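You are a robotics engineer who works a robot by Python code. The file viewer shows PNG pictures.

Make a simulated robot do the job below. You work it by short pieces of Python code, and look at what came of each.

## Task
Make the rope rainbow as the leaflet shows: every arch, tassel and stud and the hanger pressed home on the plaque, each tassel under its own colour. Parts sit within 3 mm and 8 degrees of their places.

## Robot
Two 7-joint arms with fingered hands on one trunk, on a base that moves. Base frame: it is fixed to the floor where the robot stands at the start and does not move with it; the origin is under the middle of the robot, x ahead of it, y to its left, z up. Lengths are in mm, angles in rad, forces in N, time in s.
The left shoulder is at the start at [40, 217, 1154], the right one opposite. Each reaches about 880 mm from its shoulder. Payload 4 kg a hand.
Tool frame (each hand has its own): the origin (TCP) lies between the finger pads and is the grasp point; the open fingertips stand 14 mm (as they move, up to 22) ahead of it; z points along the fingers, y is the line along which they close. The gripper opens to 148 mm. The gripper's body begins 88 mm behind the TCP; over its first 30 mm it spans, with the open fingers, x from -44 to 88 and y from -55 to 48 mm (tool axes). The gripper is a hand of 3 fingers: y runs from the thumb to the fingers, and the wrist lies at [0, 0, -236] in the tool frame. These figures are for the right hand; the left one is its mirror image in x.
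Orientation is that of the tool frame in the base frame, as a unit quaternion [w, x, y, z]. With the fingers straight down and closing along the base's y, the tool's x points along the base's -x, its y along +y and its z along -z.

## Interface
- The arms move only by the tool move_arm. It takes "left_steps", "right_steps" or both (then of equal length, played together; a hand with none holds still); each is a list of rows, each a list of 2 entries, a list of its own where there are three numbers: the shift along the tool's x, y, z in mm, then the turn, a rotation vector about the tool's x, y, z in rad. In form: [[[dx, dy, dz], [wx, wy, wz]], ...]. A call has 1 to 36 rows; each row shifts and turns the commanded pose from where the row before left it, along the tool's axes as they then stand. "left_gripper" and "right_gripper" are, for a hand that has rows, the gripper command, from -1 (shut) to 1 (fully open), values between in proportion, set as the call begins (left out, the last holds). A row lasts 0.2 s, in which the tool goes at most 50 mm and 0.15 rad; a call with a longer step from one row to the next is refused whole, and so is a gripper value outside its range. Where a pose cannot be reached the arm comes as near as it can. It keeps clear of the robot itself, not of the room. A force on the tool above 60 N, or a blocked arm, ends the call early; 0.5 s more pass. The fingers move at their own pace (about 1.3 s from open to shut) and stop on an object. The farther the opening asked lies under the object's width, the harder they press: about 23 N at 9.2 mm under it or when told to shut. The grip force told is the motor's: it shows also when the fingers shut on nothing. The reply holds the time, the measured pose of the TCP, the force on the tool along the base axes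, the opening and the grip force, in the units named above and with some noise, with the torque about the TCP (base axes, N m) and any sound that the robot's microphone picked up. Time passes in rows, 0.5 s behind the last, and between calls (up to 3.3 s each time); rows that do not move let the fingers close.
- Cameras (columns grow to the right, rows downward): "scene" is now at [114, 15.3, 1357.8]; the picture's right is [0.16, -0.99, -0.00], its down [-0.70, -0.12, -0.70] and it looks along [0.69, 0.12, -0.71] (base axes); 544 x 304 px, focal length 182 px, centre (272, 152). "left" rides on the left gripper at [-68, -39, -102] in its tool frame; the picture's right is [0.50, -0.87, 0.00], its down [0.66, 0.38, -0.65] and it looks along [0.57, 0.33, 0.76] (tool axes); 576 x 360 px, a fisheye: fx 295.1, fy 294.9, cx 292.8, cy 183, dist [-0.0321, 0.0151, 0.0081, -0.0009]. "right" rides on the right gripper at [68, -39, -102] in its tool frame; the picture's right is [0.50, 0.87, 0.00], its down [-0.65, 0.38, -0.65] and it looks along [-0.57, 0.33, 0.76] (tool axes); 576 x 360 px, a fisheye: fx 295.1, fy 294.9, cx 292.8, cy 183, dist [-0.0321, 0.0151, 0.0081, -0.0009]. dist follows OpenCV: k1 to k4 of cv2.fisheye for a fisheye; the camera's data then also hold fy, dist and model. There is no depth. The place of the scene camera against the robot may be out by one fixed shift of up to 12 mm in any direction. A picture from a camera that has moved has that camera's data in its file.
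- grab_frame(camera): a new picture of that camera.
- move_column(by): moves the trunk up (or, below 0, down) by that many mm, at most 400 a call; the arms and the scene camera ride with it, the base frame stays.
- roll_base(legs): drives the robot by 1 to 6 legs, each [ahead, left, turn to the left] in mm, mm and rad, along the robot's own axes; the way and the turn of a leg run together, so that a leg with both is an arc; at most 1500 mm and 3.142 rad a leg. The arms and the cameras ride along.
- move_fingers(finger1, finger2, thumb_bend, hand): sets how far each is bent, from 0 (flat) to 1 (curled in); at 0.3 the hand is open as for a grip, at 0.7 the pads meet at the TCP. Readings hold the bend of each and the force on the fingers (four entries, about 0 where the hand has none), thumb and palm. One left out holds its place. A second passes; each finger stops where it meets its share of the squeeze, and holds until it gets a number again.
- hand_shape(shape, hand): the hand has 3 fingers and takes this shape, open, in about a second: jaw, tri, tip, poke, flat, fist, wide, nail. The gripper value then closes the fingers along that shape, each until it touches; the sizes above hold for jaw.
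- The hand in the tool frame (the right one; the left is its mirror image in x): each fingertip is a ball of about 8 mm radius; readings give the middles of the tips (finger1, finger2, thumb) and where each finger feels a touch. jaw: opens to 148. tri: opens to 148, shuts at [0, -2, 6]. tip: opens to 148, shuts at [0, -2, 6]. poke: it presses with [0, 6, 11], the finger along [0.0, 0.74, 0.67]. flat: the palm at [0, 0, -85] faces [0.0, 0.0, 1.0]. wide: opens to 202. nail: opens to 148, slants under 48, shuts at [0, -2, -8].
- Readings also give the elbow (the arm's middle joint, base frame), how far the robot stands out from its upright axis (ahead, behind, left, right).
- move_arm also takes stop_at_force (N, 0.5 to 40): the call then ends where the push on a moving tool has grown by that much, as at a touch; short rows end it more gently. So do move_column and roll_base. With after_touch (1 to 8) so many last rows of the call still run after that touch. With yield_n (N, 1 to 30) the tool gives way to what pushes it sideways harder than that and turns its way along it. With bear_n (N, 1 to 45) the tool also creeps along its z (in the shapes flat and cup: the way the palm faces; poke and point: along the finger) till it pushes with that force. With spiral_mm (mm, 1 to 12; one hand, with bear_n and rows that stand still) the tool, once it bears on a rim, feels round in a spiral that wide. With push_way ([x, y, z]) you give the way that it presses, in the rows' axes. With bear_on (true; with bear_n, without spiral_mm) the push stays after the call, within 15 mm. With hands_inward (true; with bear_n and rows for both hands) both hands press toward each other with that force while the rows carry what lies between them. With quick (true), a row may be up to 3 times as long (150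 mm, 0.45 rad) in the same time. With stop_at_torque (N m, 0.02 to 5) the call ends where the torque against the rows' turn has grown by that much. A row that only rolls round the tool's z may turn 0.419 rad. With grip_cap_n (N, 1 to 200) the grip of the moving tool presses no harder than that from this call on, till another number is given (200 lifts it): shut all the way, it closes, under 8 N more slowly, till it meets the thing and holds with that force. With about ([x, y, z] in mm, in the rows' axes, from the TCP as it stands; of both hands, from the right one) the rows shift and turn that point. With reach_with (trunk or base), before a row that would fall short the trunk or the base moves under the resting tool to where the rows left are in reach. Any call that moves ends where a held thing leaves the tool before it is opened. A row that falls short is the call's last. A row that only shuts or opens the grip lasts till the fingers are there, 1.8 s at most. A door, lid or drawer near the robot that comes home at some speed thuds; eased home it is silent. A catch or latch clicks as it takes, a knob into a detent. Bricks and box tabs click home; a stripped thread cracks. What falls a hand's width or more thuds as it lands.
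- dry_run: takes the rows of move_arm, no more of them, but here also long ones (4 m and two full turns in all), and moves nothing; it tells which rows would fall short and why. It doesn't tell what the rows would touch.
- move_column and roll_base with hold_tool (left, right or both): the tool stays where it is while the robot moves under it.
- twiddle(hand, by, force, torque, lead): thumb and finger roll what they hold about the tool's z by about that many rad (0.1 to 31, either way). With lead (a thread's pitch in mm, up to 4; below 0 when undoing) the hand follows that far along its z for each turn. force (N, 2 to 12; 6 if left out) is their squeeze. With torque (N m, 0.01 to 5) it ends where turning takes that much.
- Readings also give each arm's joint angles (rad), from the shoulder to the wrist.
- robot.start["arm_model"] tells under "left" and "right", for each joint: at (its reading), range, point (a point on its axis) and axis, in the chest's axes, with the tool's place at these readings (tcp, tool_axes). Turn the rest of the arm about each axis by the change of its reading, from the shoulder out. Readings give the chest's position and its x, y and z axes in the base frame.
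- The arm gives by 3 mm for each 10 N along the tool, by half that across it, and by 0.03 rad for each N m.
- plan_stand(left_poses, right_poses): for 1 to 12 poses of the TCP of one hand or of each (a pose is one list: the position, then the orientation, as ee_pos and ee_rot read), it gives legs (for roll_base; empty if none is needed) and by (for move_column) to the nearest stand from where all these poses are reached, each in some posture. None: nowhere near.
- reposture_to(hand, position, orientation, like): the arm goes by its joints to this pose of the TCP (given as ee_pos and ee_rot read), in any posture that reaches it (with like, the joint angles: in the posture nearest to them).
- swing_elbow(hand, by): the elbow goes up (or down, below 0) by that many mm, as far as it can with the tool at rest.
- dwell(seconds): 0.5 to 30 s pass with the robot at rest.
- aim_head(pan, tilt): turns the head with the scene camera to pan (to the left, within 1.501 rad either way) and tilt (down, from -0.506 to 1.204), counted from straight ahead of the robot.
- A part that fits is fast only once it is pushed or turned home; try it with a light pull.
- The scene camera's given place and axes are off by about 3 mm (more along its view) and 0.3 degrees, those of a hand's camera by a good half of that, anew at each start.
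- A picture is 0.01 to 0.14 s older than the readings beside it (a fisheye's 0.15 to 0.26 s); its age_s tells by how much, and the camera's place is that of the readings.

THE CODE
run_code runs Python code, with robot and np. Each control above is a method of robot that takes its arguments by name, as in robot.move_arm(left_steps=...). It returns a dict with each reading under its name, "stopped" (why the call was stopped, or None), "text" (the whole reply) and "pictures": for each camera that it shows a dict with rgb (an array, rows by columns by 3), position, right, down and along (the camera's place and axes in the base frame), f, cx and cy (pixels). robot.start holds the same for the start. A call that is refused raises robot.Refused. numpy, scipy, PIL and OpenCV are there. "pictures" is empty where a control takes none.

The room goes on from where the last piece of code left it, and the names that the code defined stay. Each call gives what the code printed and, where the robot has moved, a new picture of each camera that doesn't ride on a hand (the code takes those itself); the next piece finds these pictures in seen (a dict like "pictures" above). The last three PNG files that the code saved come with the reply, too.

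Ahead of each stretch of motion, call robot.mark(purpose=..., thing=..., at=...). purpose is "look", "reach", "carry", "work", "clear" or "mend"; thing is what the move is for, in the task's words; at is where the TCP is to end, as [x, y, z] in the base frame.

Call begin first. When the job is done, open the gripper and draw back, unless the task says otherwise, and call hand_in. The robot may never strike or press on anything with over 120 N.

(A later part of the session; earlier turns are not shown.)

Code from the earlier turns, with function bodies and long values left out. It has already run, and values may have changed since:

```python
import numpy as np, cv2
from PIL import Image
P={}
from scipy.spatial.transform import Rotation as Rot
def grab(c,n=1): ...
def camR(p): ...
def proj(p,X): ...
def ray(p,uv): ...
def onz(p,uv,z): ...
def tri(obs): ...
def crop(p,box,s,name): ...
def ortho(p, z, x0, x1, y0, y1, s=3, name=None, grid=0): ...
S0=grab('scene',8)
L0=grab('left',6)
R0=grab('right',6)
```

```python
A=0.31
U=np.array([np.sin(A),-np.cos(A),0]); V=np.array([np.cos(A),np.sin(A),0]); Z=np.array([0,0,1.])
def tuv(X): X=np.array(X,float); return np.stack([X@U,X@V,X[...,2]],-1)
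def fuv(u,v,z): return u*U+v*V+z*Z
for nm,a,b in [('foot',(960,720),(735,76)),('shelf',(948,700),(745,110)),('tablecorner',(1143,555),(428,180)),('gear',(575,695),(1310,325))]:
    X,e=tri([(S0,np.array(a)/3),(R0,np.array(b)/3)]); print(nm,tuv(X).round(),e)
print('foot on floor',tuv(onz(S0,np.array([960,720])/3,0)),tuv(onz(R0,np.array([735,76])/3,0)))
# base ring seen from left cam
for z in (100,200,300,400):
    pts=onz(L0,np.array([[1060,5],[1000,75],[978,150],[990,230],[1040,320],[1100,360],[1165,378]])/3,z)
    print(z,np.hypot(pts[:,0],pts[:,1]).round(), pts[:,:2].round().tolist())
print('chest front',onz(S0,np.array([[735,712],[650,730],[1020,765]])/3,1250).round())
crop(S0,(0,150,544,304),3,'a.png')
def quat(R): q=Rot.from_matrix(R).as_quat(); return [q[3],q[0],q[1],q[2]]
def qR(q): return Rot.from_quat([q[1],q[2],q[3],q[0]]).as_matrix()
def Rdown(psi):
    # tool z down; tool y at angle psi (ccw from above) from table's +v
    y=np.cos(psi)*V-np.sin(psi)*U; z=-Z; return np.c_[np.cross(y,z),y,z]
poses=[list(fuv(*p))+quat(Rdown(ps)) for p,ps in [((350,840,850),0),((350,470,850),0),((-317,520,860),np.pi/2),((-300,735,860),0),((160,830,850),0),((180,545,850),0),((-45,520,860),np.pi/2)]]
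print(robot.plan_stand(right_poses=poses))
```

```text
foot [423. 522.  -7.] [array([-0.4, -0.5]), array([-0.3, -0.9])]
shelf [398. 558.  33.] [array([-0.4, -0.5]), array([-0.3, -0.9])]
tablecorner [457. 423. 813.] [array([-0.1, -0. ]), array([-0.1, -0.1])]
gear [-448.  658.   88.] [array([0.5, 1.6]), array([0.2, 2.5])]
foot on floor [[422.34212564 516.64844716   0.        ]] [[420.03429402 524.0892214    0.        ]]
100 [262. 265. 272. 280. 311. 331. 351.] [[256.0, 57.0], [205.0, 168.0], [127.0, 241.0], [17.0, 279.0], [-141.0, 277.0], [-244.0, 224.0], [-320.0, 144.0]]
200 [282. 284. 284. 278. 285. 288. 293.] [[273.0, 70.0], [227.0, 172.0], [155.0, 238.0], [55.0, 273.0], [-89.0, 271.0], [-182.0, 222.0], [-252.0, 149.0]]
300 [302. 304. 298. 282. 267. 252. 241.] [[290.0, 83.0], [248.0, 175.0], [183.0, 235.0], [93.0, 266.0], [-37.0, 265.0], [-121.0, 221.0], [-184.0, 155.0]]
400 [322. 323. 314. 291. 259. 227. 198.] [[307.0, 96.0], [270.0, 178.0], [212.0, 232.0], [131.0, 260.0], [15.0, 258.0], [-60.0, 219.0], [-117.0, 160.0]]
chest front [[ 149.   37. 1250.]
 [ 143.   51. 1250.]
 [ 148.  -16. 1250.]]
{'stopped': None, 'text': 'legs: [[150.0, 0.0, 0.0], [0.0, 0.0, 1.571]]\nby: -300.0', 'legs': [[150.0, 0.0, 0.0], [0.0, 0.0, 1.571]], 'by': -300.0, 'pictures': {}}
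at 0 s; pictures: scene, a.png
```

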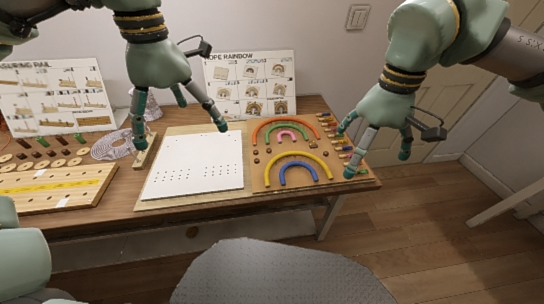

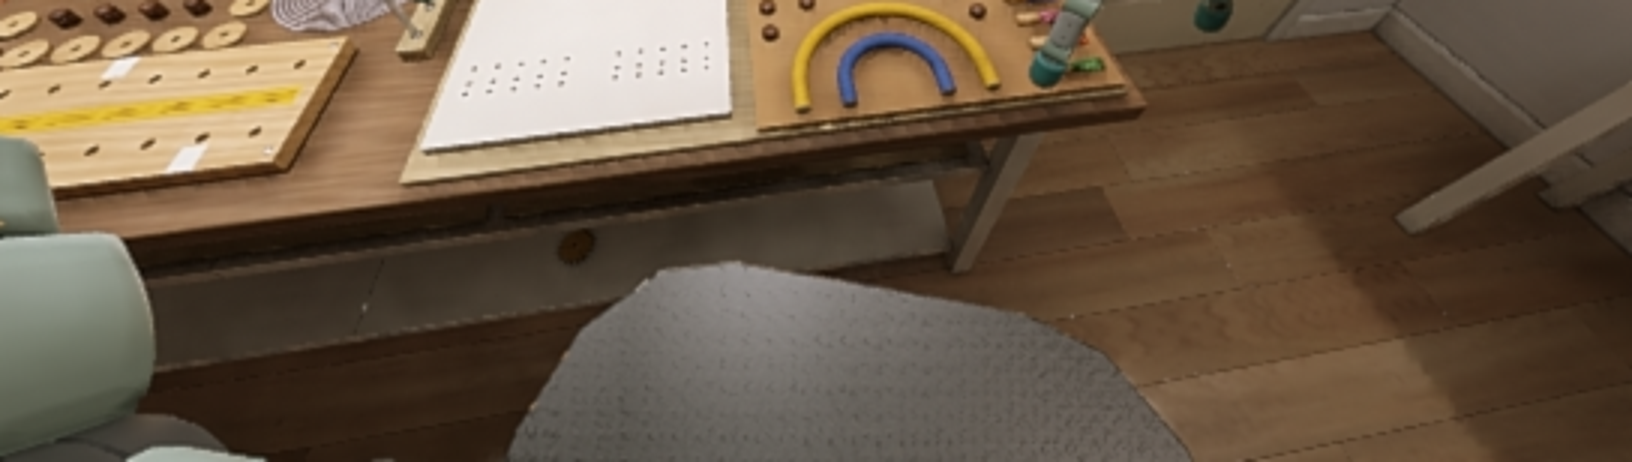

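```python
def rows_between(p0,R0_,wps):
    rows=[];p=np.array(p0,float);R=R0_.copy()
    for q,Q in wps:
        rows.append([list(map(float,R.T@(q-p))),list(map(float,Rot.from_matrix(R.T@Q).as_rotvec()))]); p=np.array(q,float);R=Q
    return rows
st=robot.start
keys=[((160,700,950),np.pi/2+.8),((160,730,845),np.pi),((-182,570,860),np.pi),((180,545,845),np.pi),((160,830,845),np.pi),((-182,670,860),np.pi),((350,840,845),np.pi),((-317,490,860),np.pi/2),((350,470,845),np.pi),((-47,490,860),np.pi/2),((-300,735,860),np.pi/2+.5)]
def test(u0,v0,h,dz):
    # stand: centre (u0,v0), heading A+h
    c=fuv(u0,v0,0); Rz=Rot.from_rotvec([0,0,A+h]).as_matrix()
    wps=[(Rz.T@(fuv(*p)-c)-[0,0,dz],Rz.T@Rdown(ps)) for p,ps in keys]
    sh=np.array([40,-217,1154.])
    d=[round(float(np.linalg.norm(w[0]+[0,0,236]-sh))) for w in wps]
    rows=rows_between(st['right_ee_pos'],qR(st['right_ee_rot']),wps)
    out=[]
    for part in (rows[:7],):
        pass
    try: r=robot.dry_run(right_steps=rows); t=r['text']
    except Exception as e: t=str(e)
    print((u0,v0,h,dz),d,'\n',t,'\n')
test(-80,190,0.5,0)
test(-60,180,0.6,0)
test(-120,200,0.35,0)
```

```text
(-80, 190, 0.5, 0) [379, 413, 369, 245, 511, 441, 577, 443, 304, 220, 567] 
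 row 10 goes too far 

(-60, 180, 0.6, 0) [371, 406, 369, 237, 504, 439, 569, 445, 296, 219, 566] 
 row 10 goes too far 

(-120, 200, 0.35, 0) [400, 434, 365, 268, 531, 442, 602, 430, 330, 221, 565] 
 row 10 goes too far
at 0 s; pictures: scene
```

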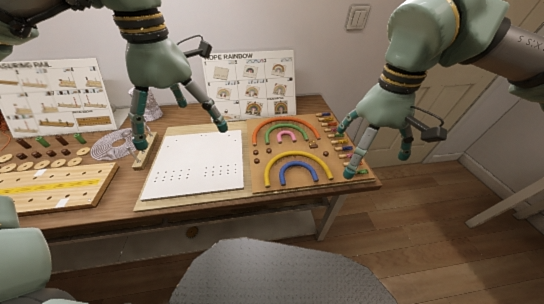

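```python
def test(u0,v0,h,dz,keys):
    c=fuv(u0,v0,0); Rz=Rot.from_rotvec([0,0,A+h]).as_matrix()
    wps=[(Rz.T@(fuv(*p)-c)-[0,0,dz],Rz.T@Rdown(ps)) for p,ps in keys]
    sh=np.array([40,-217,1154.])
    d=[round(float(np.linalg.norm(w[0]+[0,0,236]-sh))) for w in wps]
    rows=rows_between(st['right_ee_pos'],qR(st['right_ee_rot']),wps)
    try: r=robot.dry_run(right_steps=rows); t=r['text']
    except Exception as e: t=str(e)
    print((u0,v0,h,dz),d,'\n',t,'\n')
pi=np.pi
k1=[((160,700,950),pi/2+.8),((160,730,845),pi),((-185,610,860),pi),((179,541,845),pi),((179,541,930),pi),((160,830,845),pi),((-185,720,860),pi),((-319,699,860),pi),((-319,699,930),pi/2)]
k2=[((160,700,950),pi/2+.8),((357,836,845),pi),((357,836,900),pi),((-317,540,860),pi/2),((355,469,900),pi),((355,469,845),pi),((-51,540,920),pi/2),((-51,540,860),pi/2),((-293,733,860),pi/2)]
for s in [(-95,173,.3,0),(-95,180,.3,-40),(-95,180,.3,40)]:
    test(*s,k1); test(*s,k2)
```

```text
(-95, 173, 0.3, 0) [430, 464, 444, 286, 277, 563, 532, 599, 596] 
 every row is in reach
right fingertips at the last pose, as now bent (base frame): [[512.0, 119.0, 925.0], [647.0, 77.0, 925.0], [543.0, -20.0, 925.0]] 

(-95, 173, 0.3, 0) [430, 621, 617, 498, 320, 328, 305, 310, 606] 
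 right hand would fall short: row 5, 6, 7 (row 5: joint 4 at its end (1 is at the shoulder); short by 385.0 mm and 0.89 rad; another posture of the arm reaches the last pose; with reach_with the robot looks for a place from which the rows are in reach)
right fingertips at the last pose, as now bent (base frame): [[537.0, 84.0, 855.0], [672.0, 42.0, 855.0], [568.0, -54.0, 855.0]] 

(-95, 180, 0.3, -40) [428, 453, 435, 272, 275, 552, 523, 592, 594] 
 every row is in reach
right fingertips at the last pose, as now bent (base frame): [[505.0, 121.0, 965.0], [641.0, 79.0, 965.0], [537.0, -18.0, 965.0]] 

(-95, 180, 0.3, -40) [428, 611, 611, 491, 316, 317, 302, 299, 599] 
 right hand would fall short: row 5, 6, 7 (row 5: joint 4 at its end (1 is at the shoulder); short by 399.0 mm and 0.925 rad; another posture of the arm reaches the last pose; with reach_with the robot looks for a place from which the rows are in reach)
right fingertips at the last pose, as now bent (base frame): [[530.0, 86.0, 895.0], [665.0, 44.0, 895.0], [561.0, -52.0, 895.0]] 

(-95, 180, 0.3, 40) [422, 466, 445, 293, 272, 562, 532, 599, 592] 
 every row is in reach
right fingertips at the last pose, as now bent (base frame): [[505.0, 121.0, 885.0], [641.0, 79.0, 885.0], [537.0, -18.0, 885.0]] 

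(-95, 180, 0.3, 40) [422, 621, 613, 500, 321, 335, 301, 315, 606] 
 right hand would fall short: row 5, 6, 7 (row 5: joint 4 at its end (1 is at the shoulder); short by 377.0 mm and 0.873 rad; another posture of the arm reaches the last pose; with reach_with the robot looks for a place from which the rows are in reach)
right fingertips at the last pose, as now bent (base frame): [[530.0, 86.0, 815.0], [665.0, 44.0, 815.0], [561.0, -52.0, 815.0]]
at 0 s; pictures: scene
```

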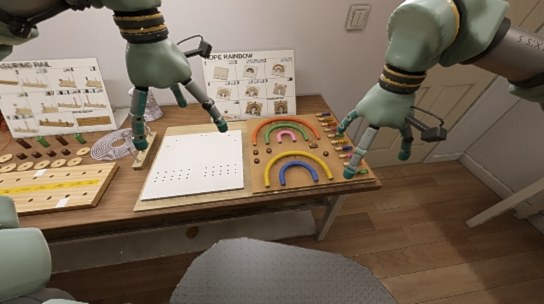

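```python
LOG=[]
def show(r,keys=('clock','stopped','right_ee_pos','right_contact_force','right_moment','right_finger_gap','right_grip_force')):
    print({k:r.get(k) for k in keys})
robot.mark(purpose='reach',thing='pink arch',at=[570,275,1069])
r=robot.roll_base(legs=[[178,98,0.61]]); print(r['text'])
r2=robot.aim_head(pan=-0.45,tilt=0.85)
last=r2
print(tuv([*last['robot x, y, heading'][:2],0]))
S1=grab('scene',6); R1=grab('right',6); L1=grab('left',3)
crop(S1,(0,0,544,304),3,'a.png');crop(R1,(0,0,576,360),3,'b.png')
```

```text
clock: 2.5
left_ee_pos: [316.9, 562.6, 1131.1]
left_ee_rot: [-0.002, -0.297, 0.955, -0.002]
left_contact_force: [0.6, -0.5, 0.7]
left_moment: [-0.01, -0.05, -0.01]
left_finger_gap: 147.8
left_grip_force: 0.0
left_shape: jaw
left_bend: [0.3, 0.3, 0.3]
left_finger forces: [0.0, 0.0, 0.0, 0.1, 0.0, 0.0]
left_fingertips: [[-71.7, 40.7, 5.9], [70.8, 41.0, 5.4], [0.6, -82.2, 6.4]]
left_joint angles: [2.054, 0.89, -1.452, 2.018, -1.957, 2.375, -1.237]
left_elbow: [85.5, 690.4, 1274.4]
right_ee_pos: [573.9, 273.8, 1067.5]
right_ee_rot: [-0.001, -0.297, 0.955, -0.002]
right_contact_force: [0.4, -0.2, -0.7]
right_moment: [-0.01, -0.01, -0.01]
right_finger_gap: 147.6
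right_grip_force: 0.1
right_shape: jaw
right_bend: [0.3, 0.3, 0.3]
right_finger forces: [0.0, 0.1, 0.1, 0.0, 0.0, 0.0]
right_fingertips: [[70.9, 41.4, 5.6], [-70.9, 41.9, 6.4], [-0.4, -82.1, 5.3]]
right_joint angles: [1.789, 0.597, -1.354, 1.93, -2.11, 2.292, 2.128]
right_elbow: [653.2, 12.4, 1228.5]
trunk travel left (down, up): [-325.0, 181.0]
robot x, y, heading: [141.0, 141.5, 0.599]
stands out: [514.0, 276.0, 550.0, 464.0]
chest position: [144.4, 148.3, 1152.3]
chest axes: [[0.8241, 0.5665, -0.0049], [-0.5665, 0.8241, -0.0011], [0.0034, 0.0037, 1.0]]
head pan, tilt: [0.164, 0.792]
[-91.64669904 177.41432455   0.        ]
at 4 s; pictures: scene, a.png, b.png
```

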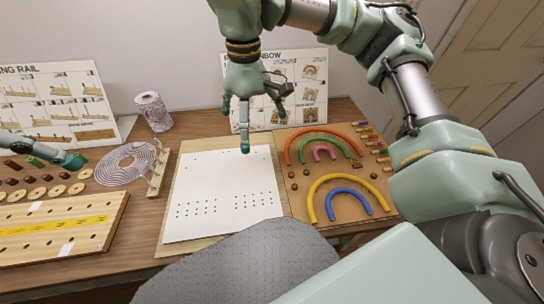

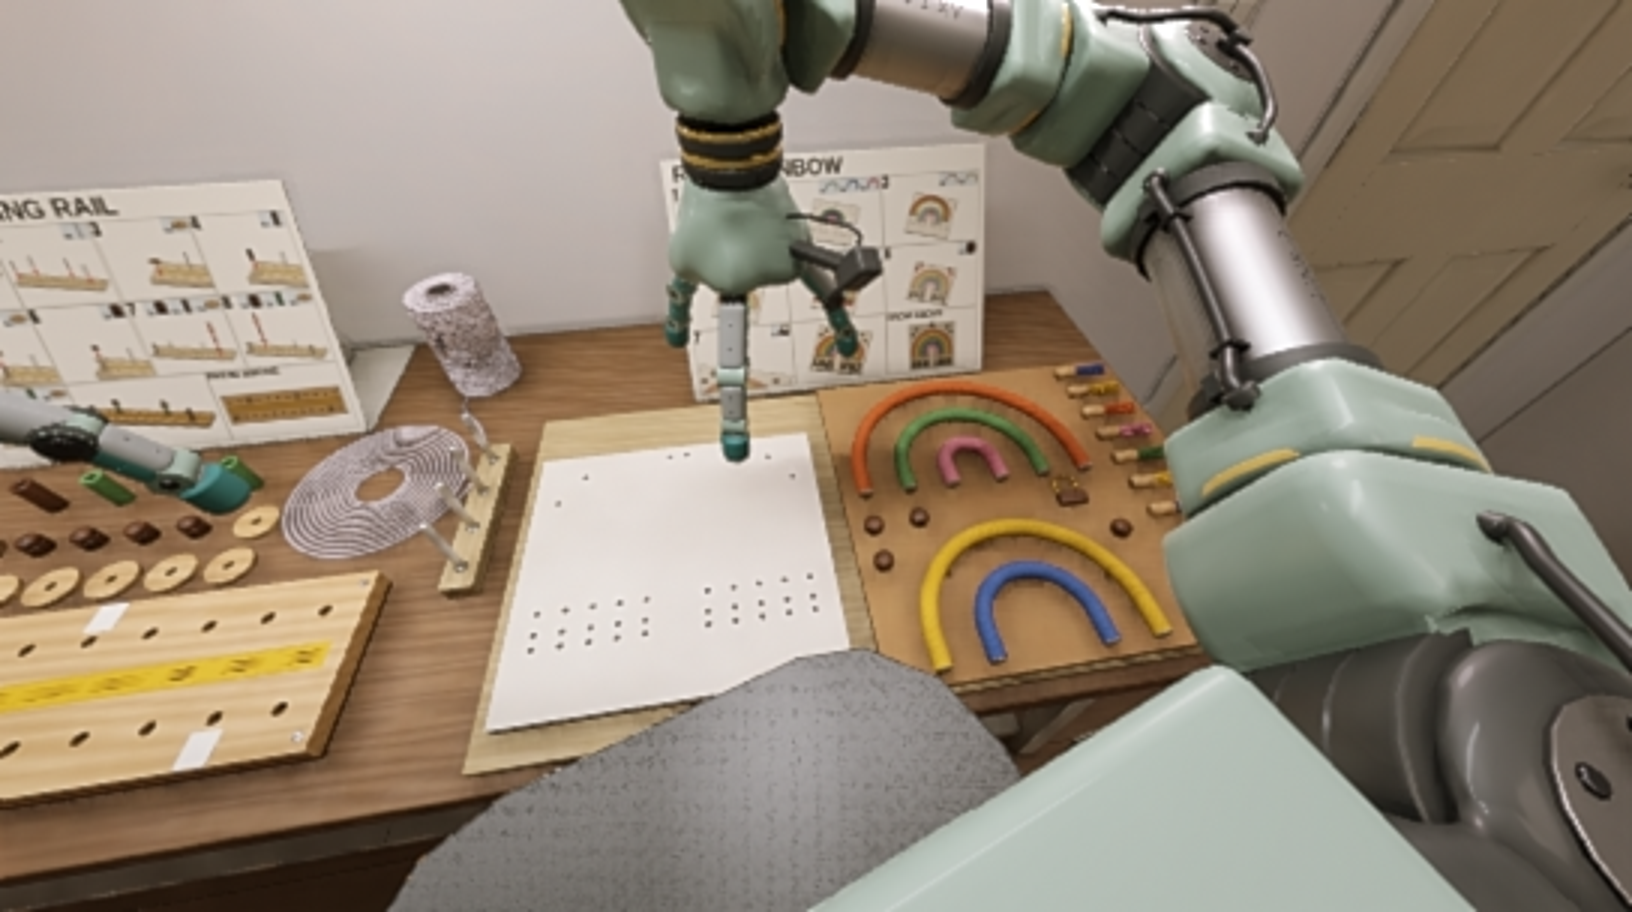

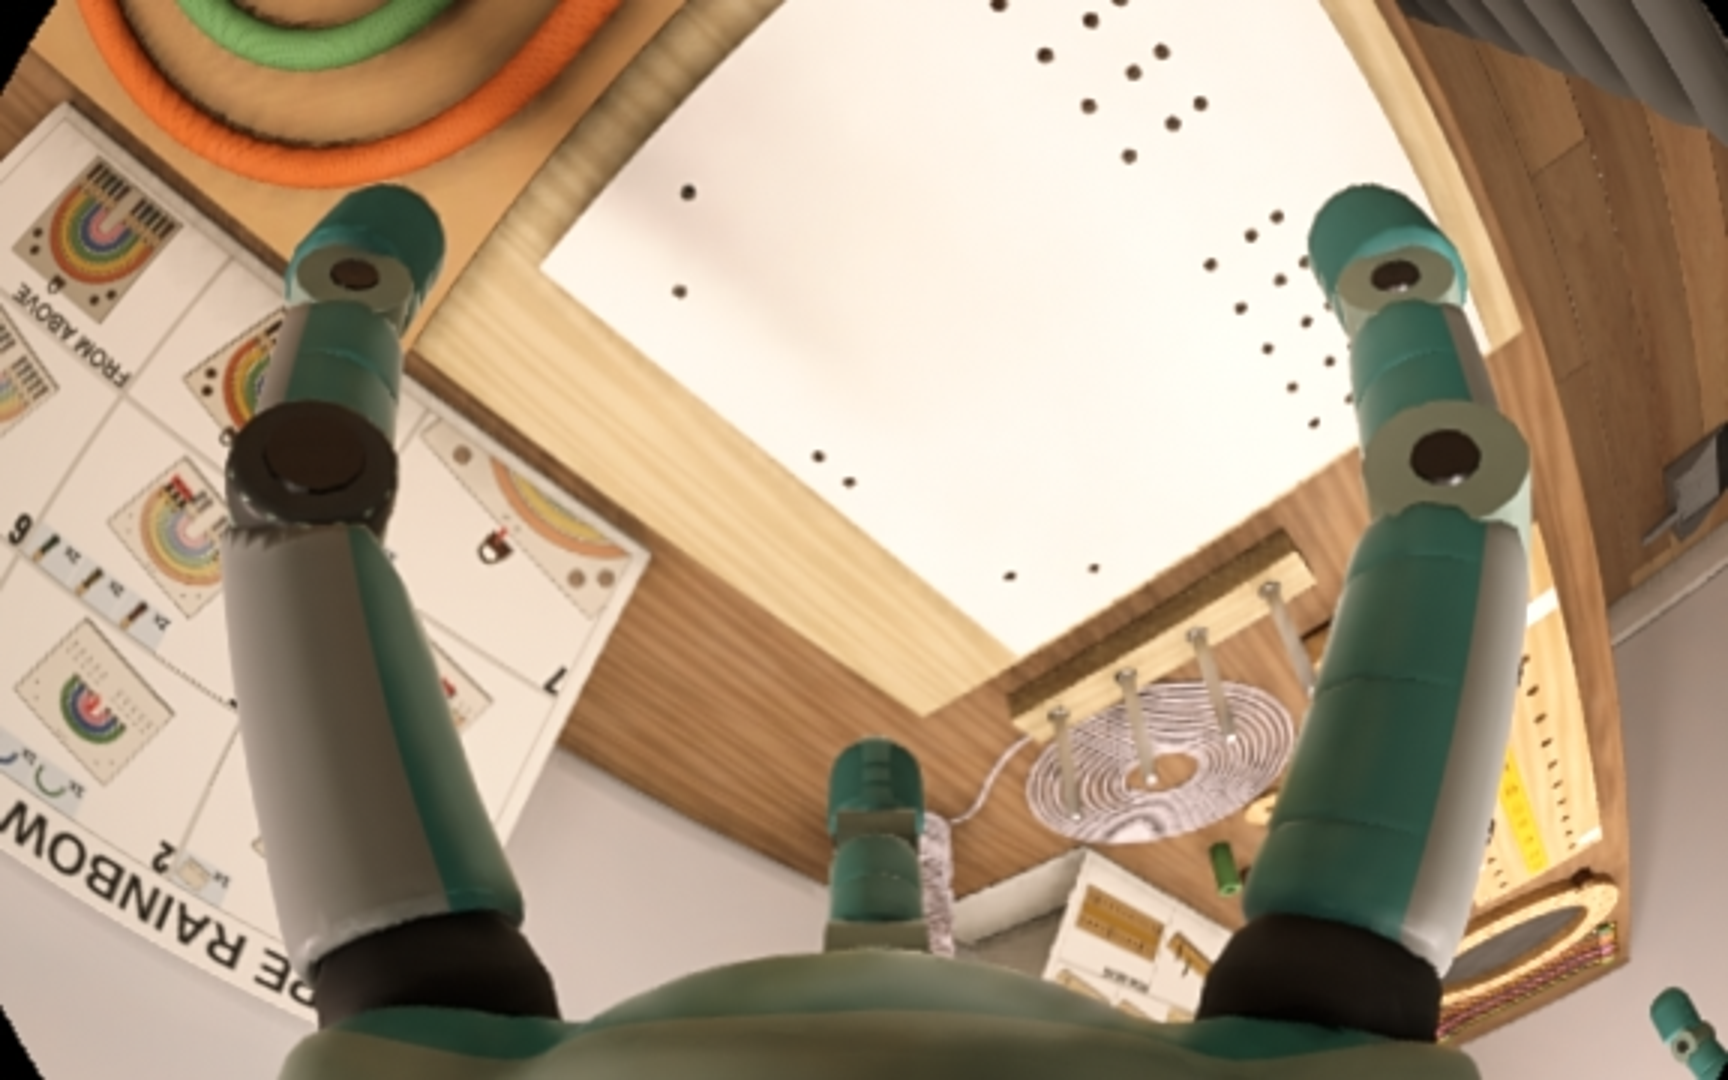

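```python
def planeview(p,O,ex,ey,w,h,s,name=None):
    a,b=np.meshgrid(np.arange(0,w,1/s),np.arange(0,h,1/s))
    X=O+a[...,None]*ex+b[...,None]*ey
    uv=proj(p,X.reshape(-1,3)).astype(np.float32)
    im=cv2.remap(p['rgb'],uv[:,0].reshape(a.shape),uv[:,1].reshape(a.shape),cv2.INTER_CUBIC)
    if name: Image.fromarray(im).save(name)
    return im
bl,e=tri([(S1,np.array([695,401])/3),(R1,np.array([650,553])/3)]);print(tuv(bl),e)
br,e=tri([(S1,np.array([982,372])/3),(R1,np.array([66,102])/3)]);print(tuv(br),e)
tl,e=tri([(S1,np.array([661,160])/3),(S0,np.array([604,168])/3)]);print(tuv(tl),e)
tr,e=tri([(S1,np.array([985,142])/3),(S0,np.array([880,149])/3)]);print(tuv(tr),e)
ex=(br-bl)/np.linalg.norm(br-bl); up=V*np.sin(.3)+Z*np.cos(.3)
R1=grab('right',12)
planeview(R1,bl+up*290-ex*20,ex,-up,420,300,4,'a.png');
def tview(p,z,u0,u1,v0,v1,s=4,name=None,grid=0,marks=()):
    im=planeview(p,fuv(u0,v1,z),U,-V,u1-u0,v1-v0,s).copy()
    if grid:
        for v in np.arange(np.ceil(v0/grid)*grid,v1,grid):
            r=int(round((v1-v)*s)); cv2.putText(im,f'{v:.0f}',(2,r+4),0,0.45,(255,0,255),1)
            for u in np.arange(np.ceil(u0/grid)*grid,u1,grid):
                cv2.drawMarker(im,(int(round((u-u0)*s)),r),(0,200,255),cv2.MARKER_CROSS,5,1)
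        for u in np.arange(np.ceil(u0/grid)*grid,u1,grid):
            cv2.putText(im,f'{u:.0f}',(int(round((u-u0)*s))-14,14),0,0.45,(255,0,255),1)
    for m in marks: cv2.drawMarker(im,(int(round((m[0]-u0)*s)),int(round((v1-m[1])*s))),(255,0,0),cv2.MARKER_TILTED_CROSS,7,1)
    if name: Image.fromarray(im).save(name)
    return im
tview(R1,843,-360,0,440,800,4,'b.png',20);
```

```text
[-167.5932571   881.73698931  814.92654909] [array([0.1, 0.1]), array([-0. ,  0.3])]
[275.11185975 902.64332338 794.1875865 ] [array([ 0., -0.]), array([ 0., -0.])]
[-167.63801066 1047.00402823 1073.96556647] [array([-0.3,  1.2]), array([ 0.3, -1. ])]
[ 253.84943086 1024.03764238 1084.98460483] [array([-0. ,  0.1]), array([ 0. , -0.1])]
at 4 s; pictures: a.png, b.png
```

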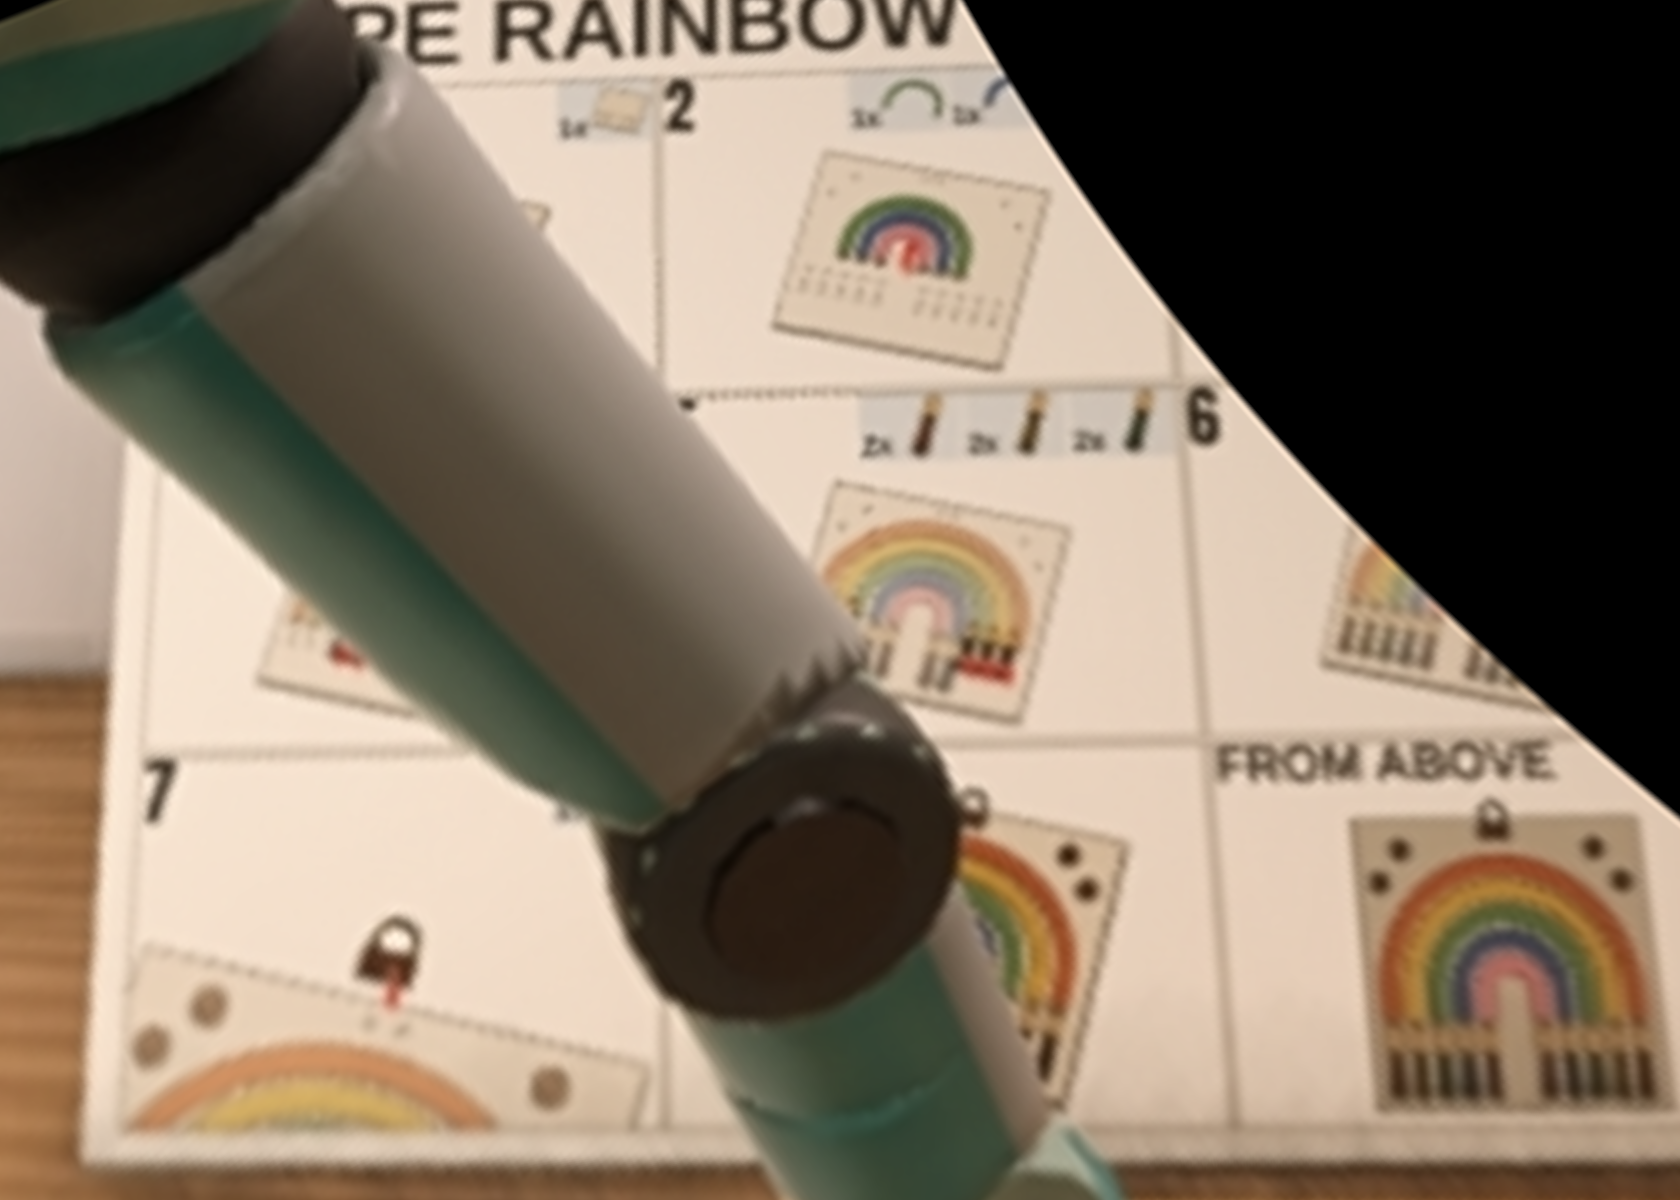

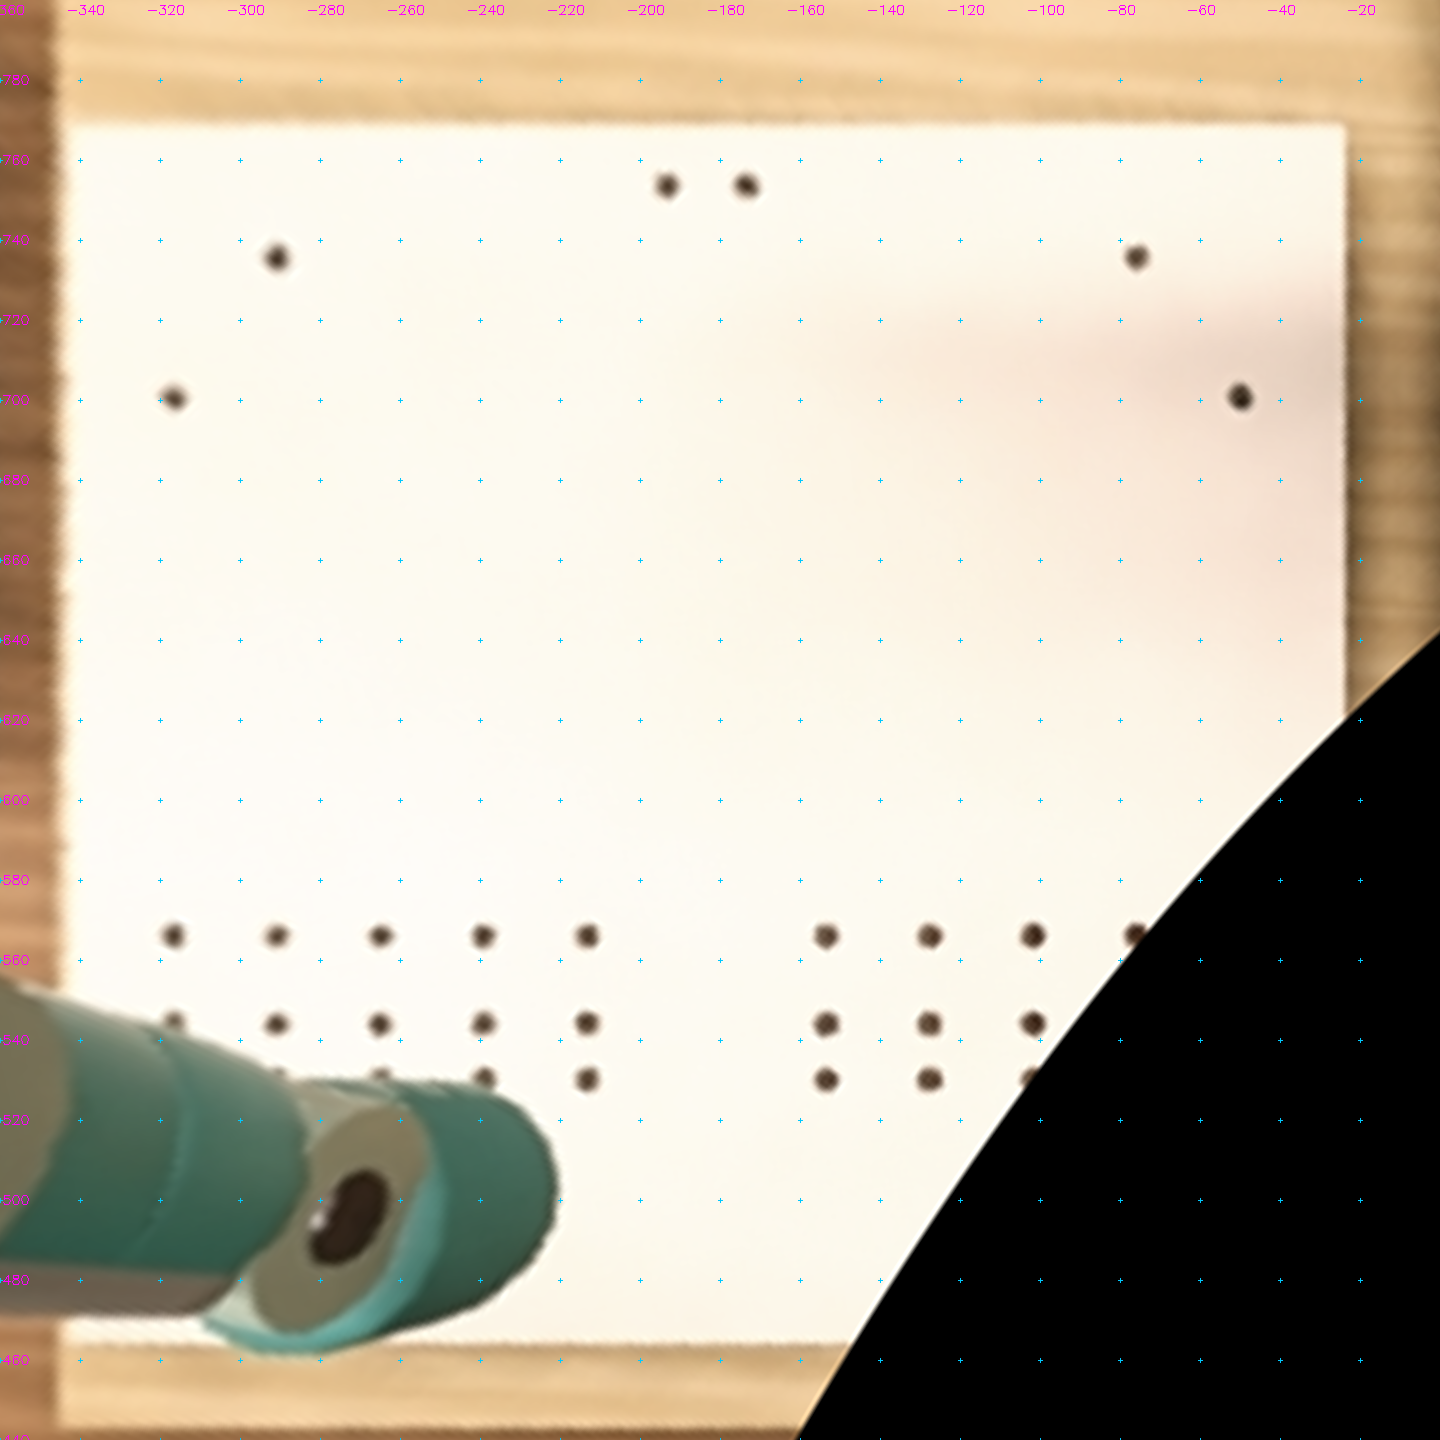

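```python
from scipy.optimize import least_squares
from scipy import ndimage as ndi
RAD={'pink':30,'blue':56,'green':82,'yellow':108,'orange':134}
HOLES=[(s*r,dv) for s in(-1,1) for r in RAD.values() for dv in (0,-22,-36)]+[(s*a,b) for s in(-1,1) for a,b in((108,170),(134,135),(10,188))]
HOLES=np.array(HOLES,float)
PL=np.array([-183.3,566,842,0.0])
def pl2w(pl,h,dz=0):
    h=np.atleast_2d(h);c,s=np.cos(pl[3]),np.sin(pl[3])
    return (pl[0]+c*h[:,0]-s*h[:,1])[:,None]*U+(pl[1]+s*h[:,0]+c*h[:,1])[:,None]*V+(pl[2]+dz)*Z
def findholes(p,pl,win=6.5):
    out=[]
    for i,h in enumerate(HOLES):
        X=pl2w(pl,h)[0]
        ok=True
        for it in range(2):
            cs=proj(p,[X+a*win*U+b*win*V for a in(-1,1) for b in(-1,1)])
            if (cs[:,0]<1).any() or (cs[:,1]<1).any() or (cs[:,0]>p['rgb'].shape[1]-2).any() or (cs[:,1]>p['rgb'].shape[0]-2).any(): ok=False;break
            g=planeview(p,X-win*U+win*V,U,-V,2*win+.01,2*win+.01,4).astype(float).mean(2)
            yy,xx=np.mgrid[:g.shape[0],:g.shape[1]]/4-win; rr=np.hypot(xx,yy)
            ring=g[(rr>win-1)&(rr<win)]; bg=np.median(ring)
            if bg<120 or g.min()>bg*0.7 or (it==1 and ring.min()<bg*0.8): ok=False;break
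            w=np.clip((bg-g)/(bg-g[rr<win].min())-0.25,0,0.4)*(rr<win)
            X=X+(w*xx).sum()/w.sum()*U-(w*yy).sum()/w.sum()*V
        if ok: out.append((i,proj(p,X)[0]))
    return out
def fitpl(p,pl,freez=True):
    f=findholes(p,pl); idx=[i for i,_ in f]; uv=np.array([x for _,x in f])
    def res(x):
        q=x.copy()
        if not freez: q[2]=pl[2]
        return np.r_[(proj(p,pl2w(q,HOLES[idx]))-uv).ravel(),(x[2]-pl[2])*1e-4]
    s=least_squares(res,pl,x_scale=[1,1,1,.01]); return s.x,len(idx),np.sqrt(np.mean(s.fun**2)),f
x,n,e,f=fitpl(R1,PL); print(x,n,e)
for i,uv in f: print(HOLES[i],(tuv(onz(R1,uv,x[2]))[0,:2]-x[:2]).round(2))
for p in (L0,):
    print(fitpl(p,x)[:3])
tview(R0,838,-10,440,430,880,3.2,'a.png',20);
tview(S1,838,-360,440,430,880,2,'b.png',20);
```

```text
[-1.83865586e+02  5.66040787e+02  8.41895943e+02  2.41788227e-04] 23 0.0816159608715682
[-30.   0.] [-2.991e+01 -2.000e-02]
[-30. -22.] [-30.08 -21.84]
[-30. -36.] [-29.96 -36.03]
[-56.   0.] [-56.07  -0.06]
[-56. -22.] [-56.03 -22.03]
[-82.   0.] [-8.177e+01 -3.000e-02]
[-82. -22.] [-82.03 -22.23]
[-108.    0.] [-1.0781e+02 -2.0000e-02]
[-108.  -22.] [-107.92  -22.18]
[-134.    0.] [-1.3377e+02  3.0000e-02]
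[30.  0.] [29.96 -0.04]
[ 30. -22.] [ 30.   -22.14]
[ 30. -36.] [ 30.02 -36.08]
[56.  0.] [ 5.599e+01 -3.000e-02]
[ 56. -22.] [ 55.84 -22.07]
[ 56. -36.] [ 55.9  -36.02]
[82.  0.] [8.188e+01 8.000e-02]
[-108.  170.] [-107.84  170.05]
[-134.  135.] [-133.67  134.87]
[-10. 188.] [ -9.92 188.15]
[108. 170.] [107.84 170.23]
[134. 135.] [133.89 135.17]
[ 10. 188.] [  9.95 188.19]
(array([-1.84039459e+02,  5.63086492e+02,  8.45623735e+02,  1.72061853e-03]), 17, np.float64(0.06123083810137361))
at 4 s; pictures: a.png, b.png
```

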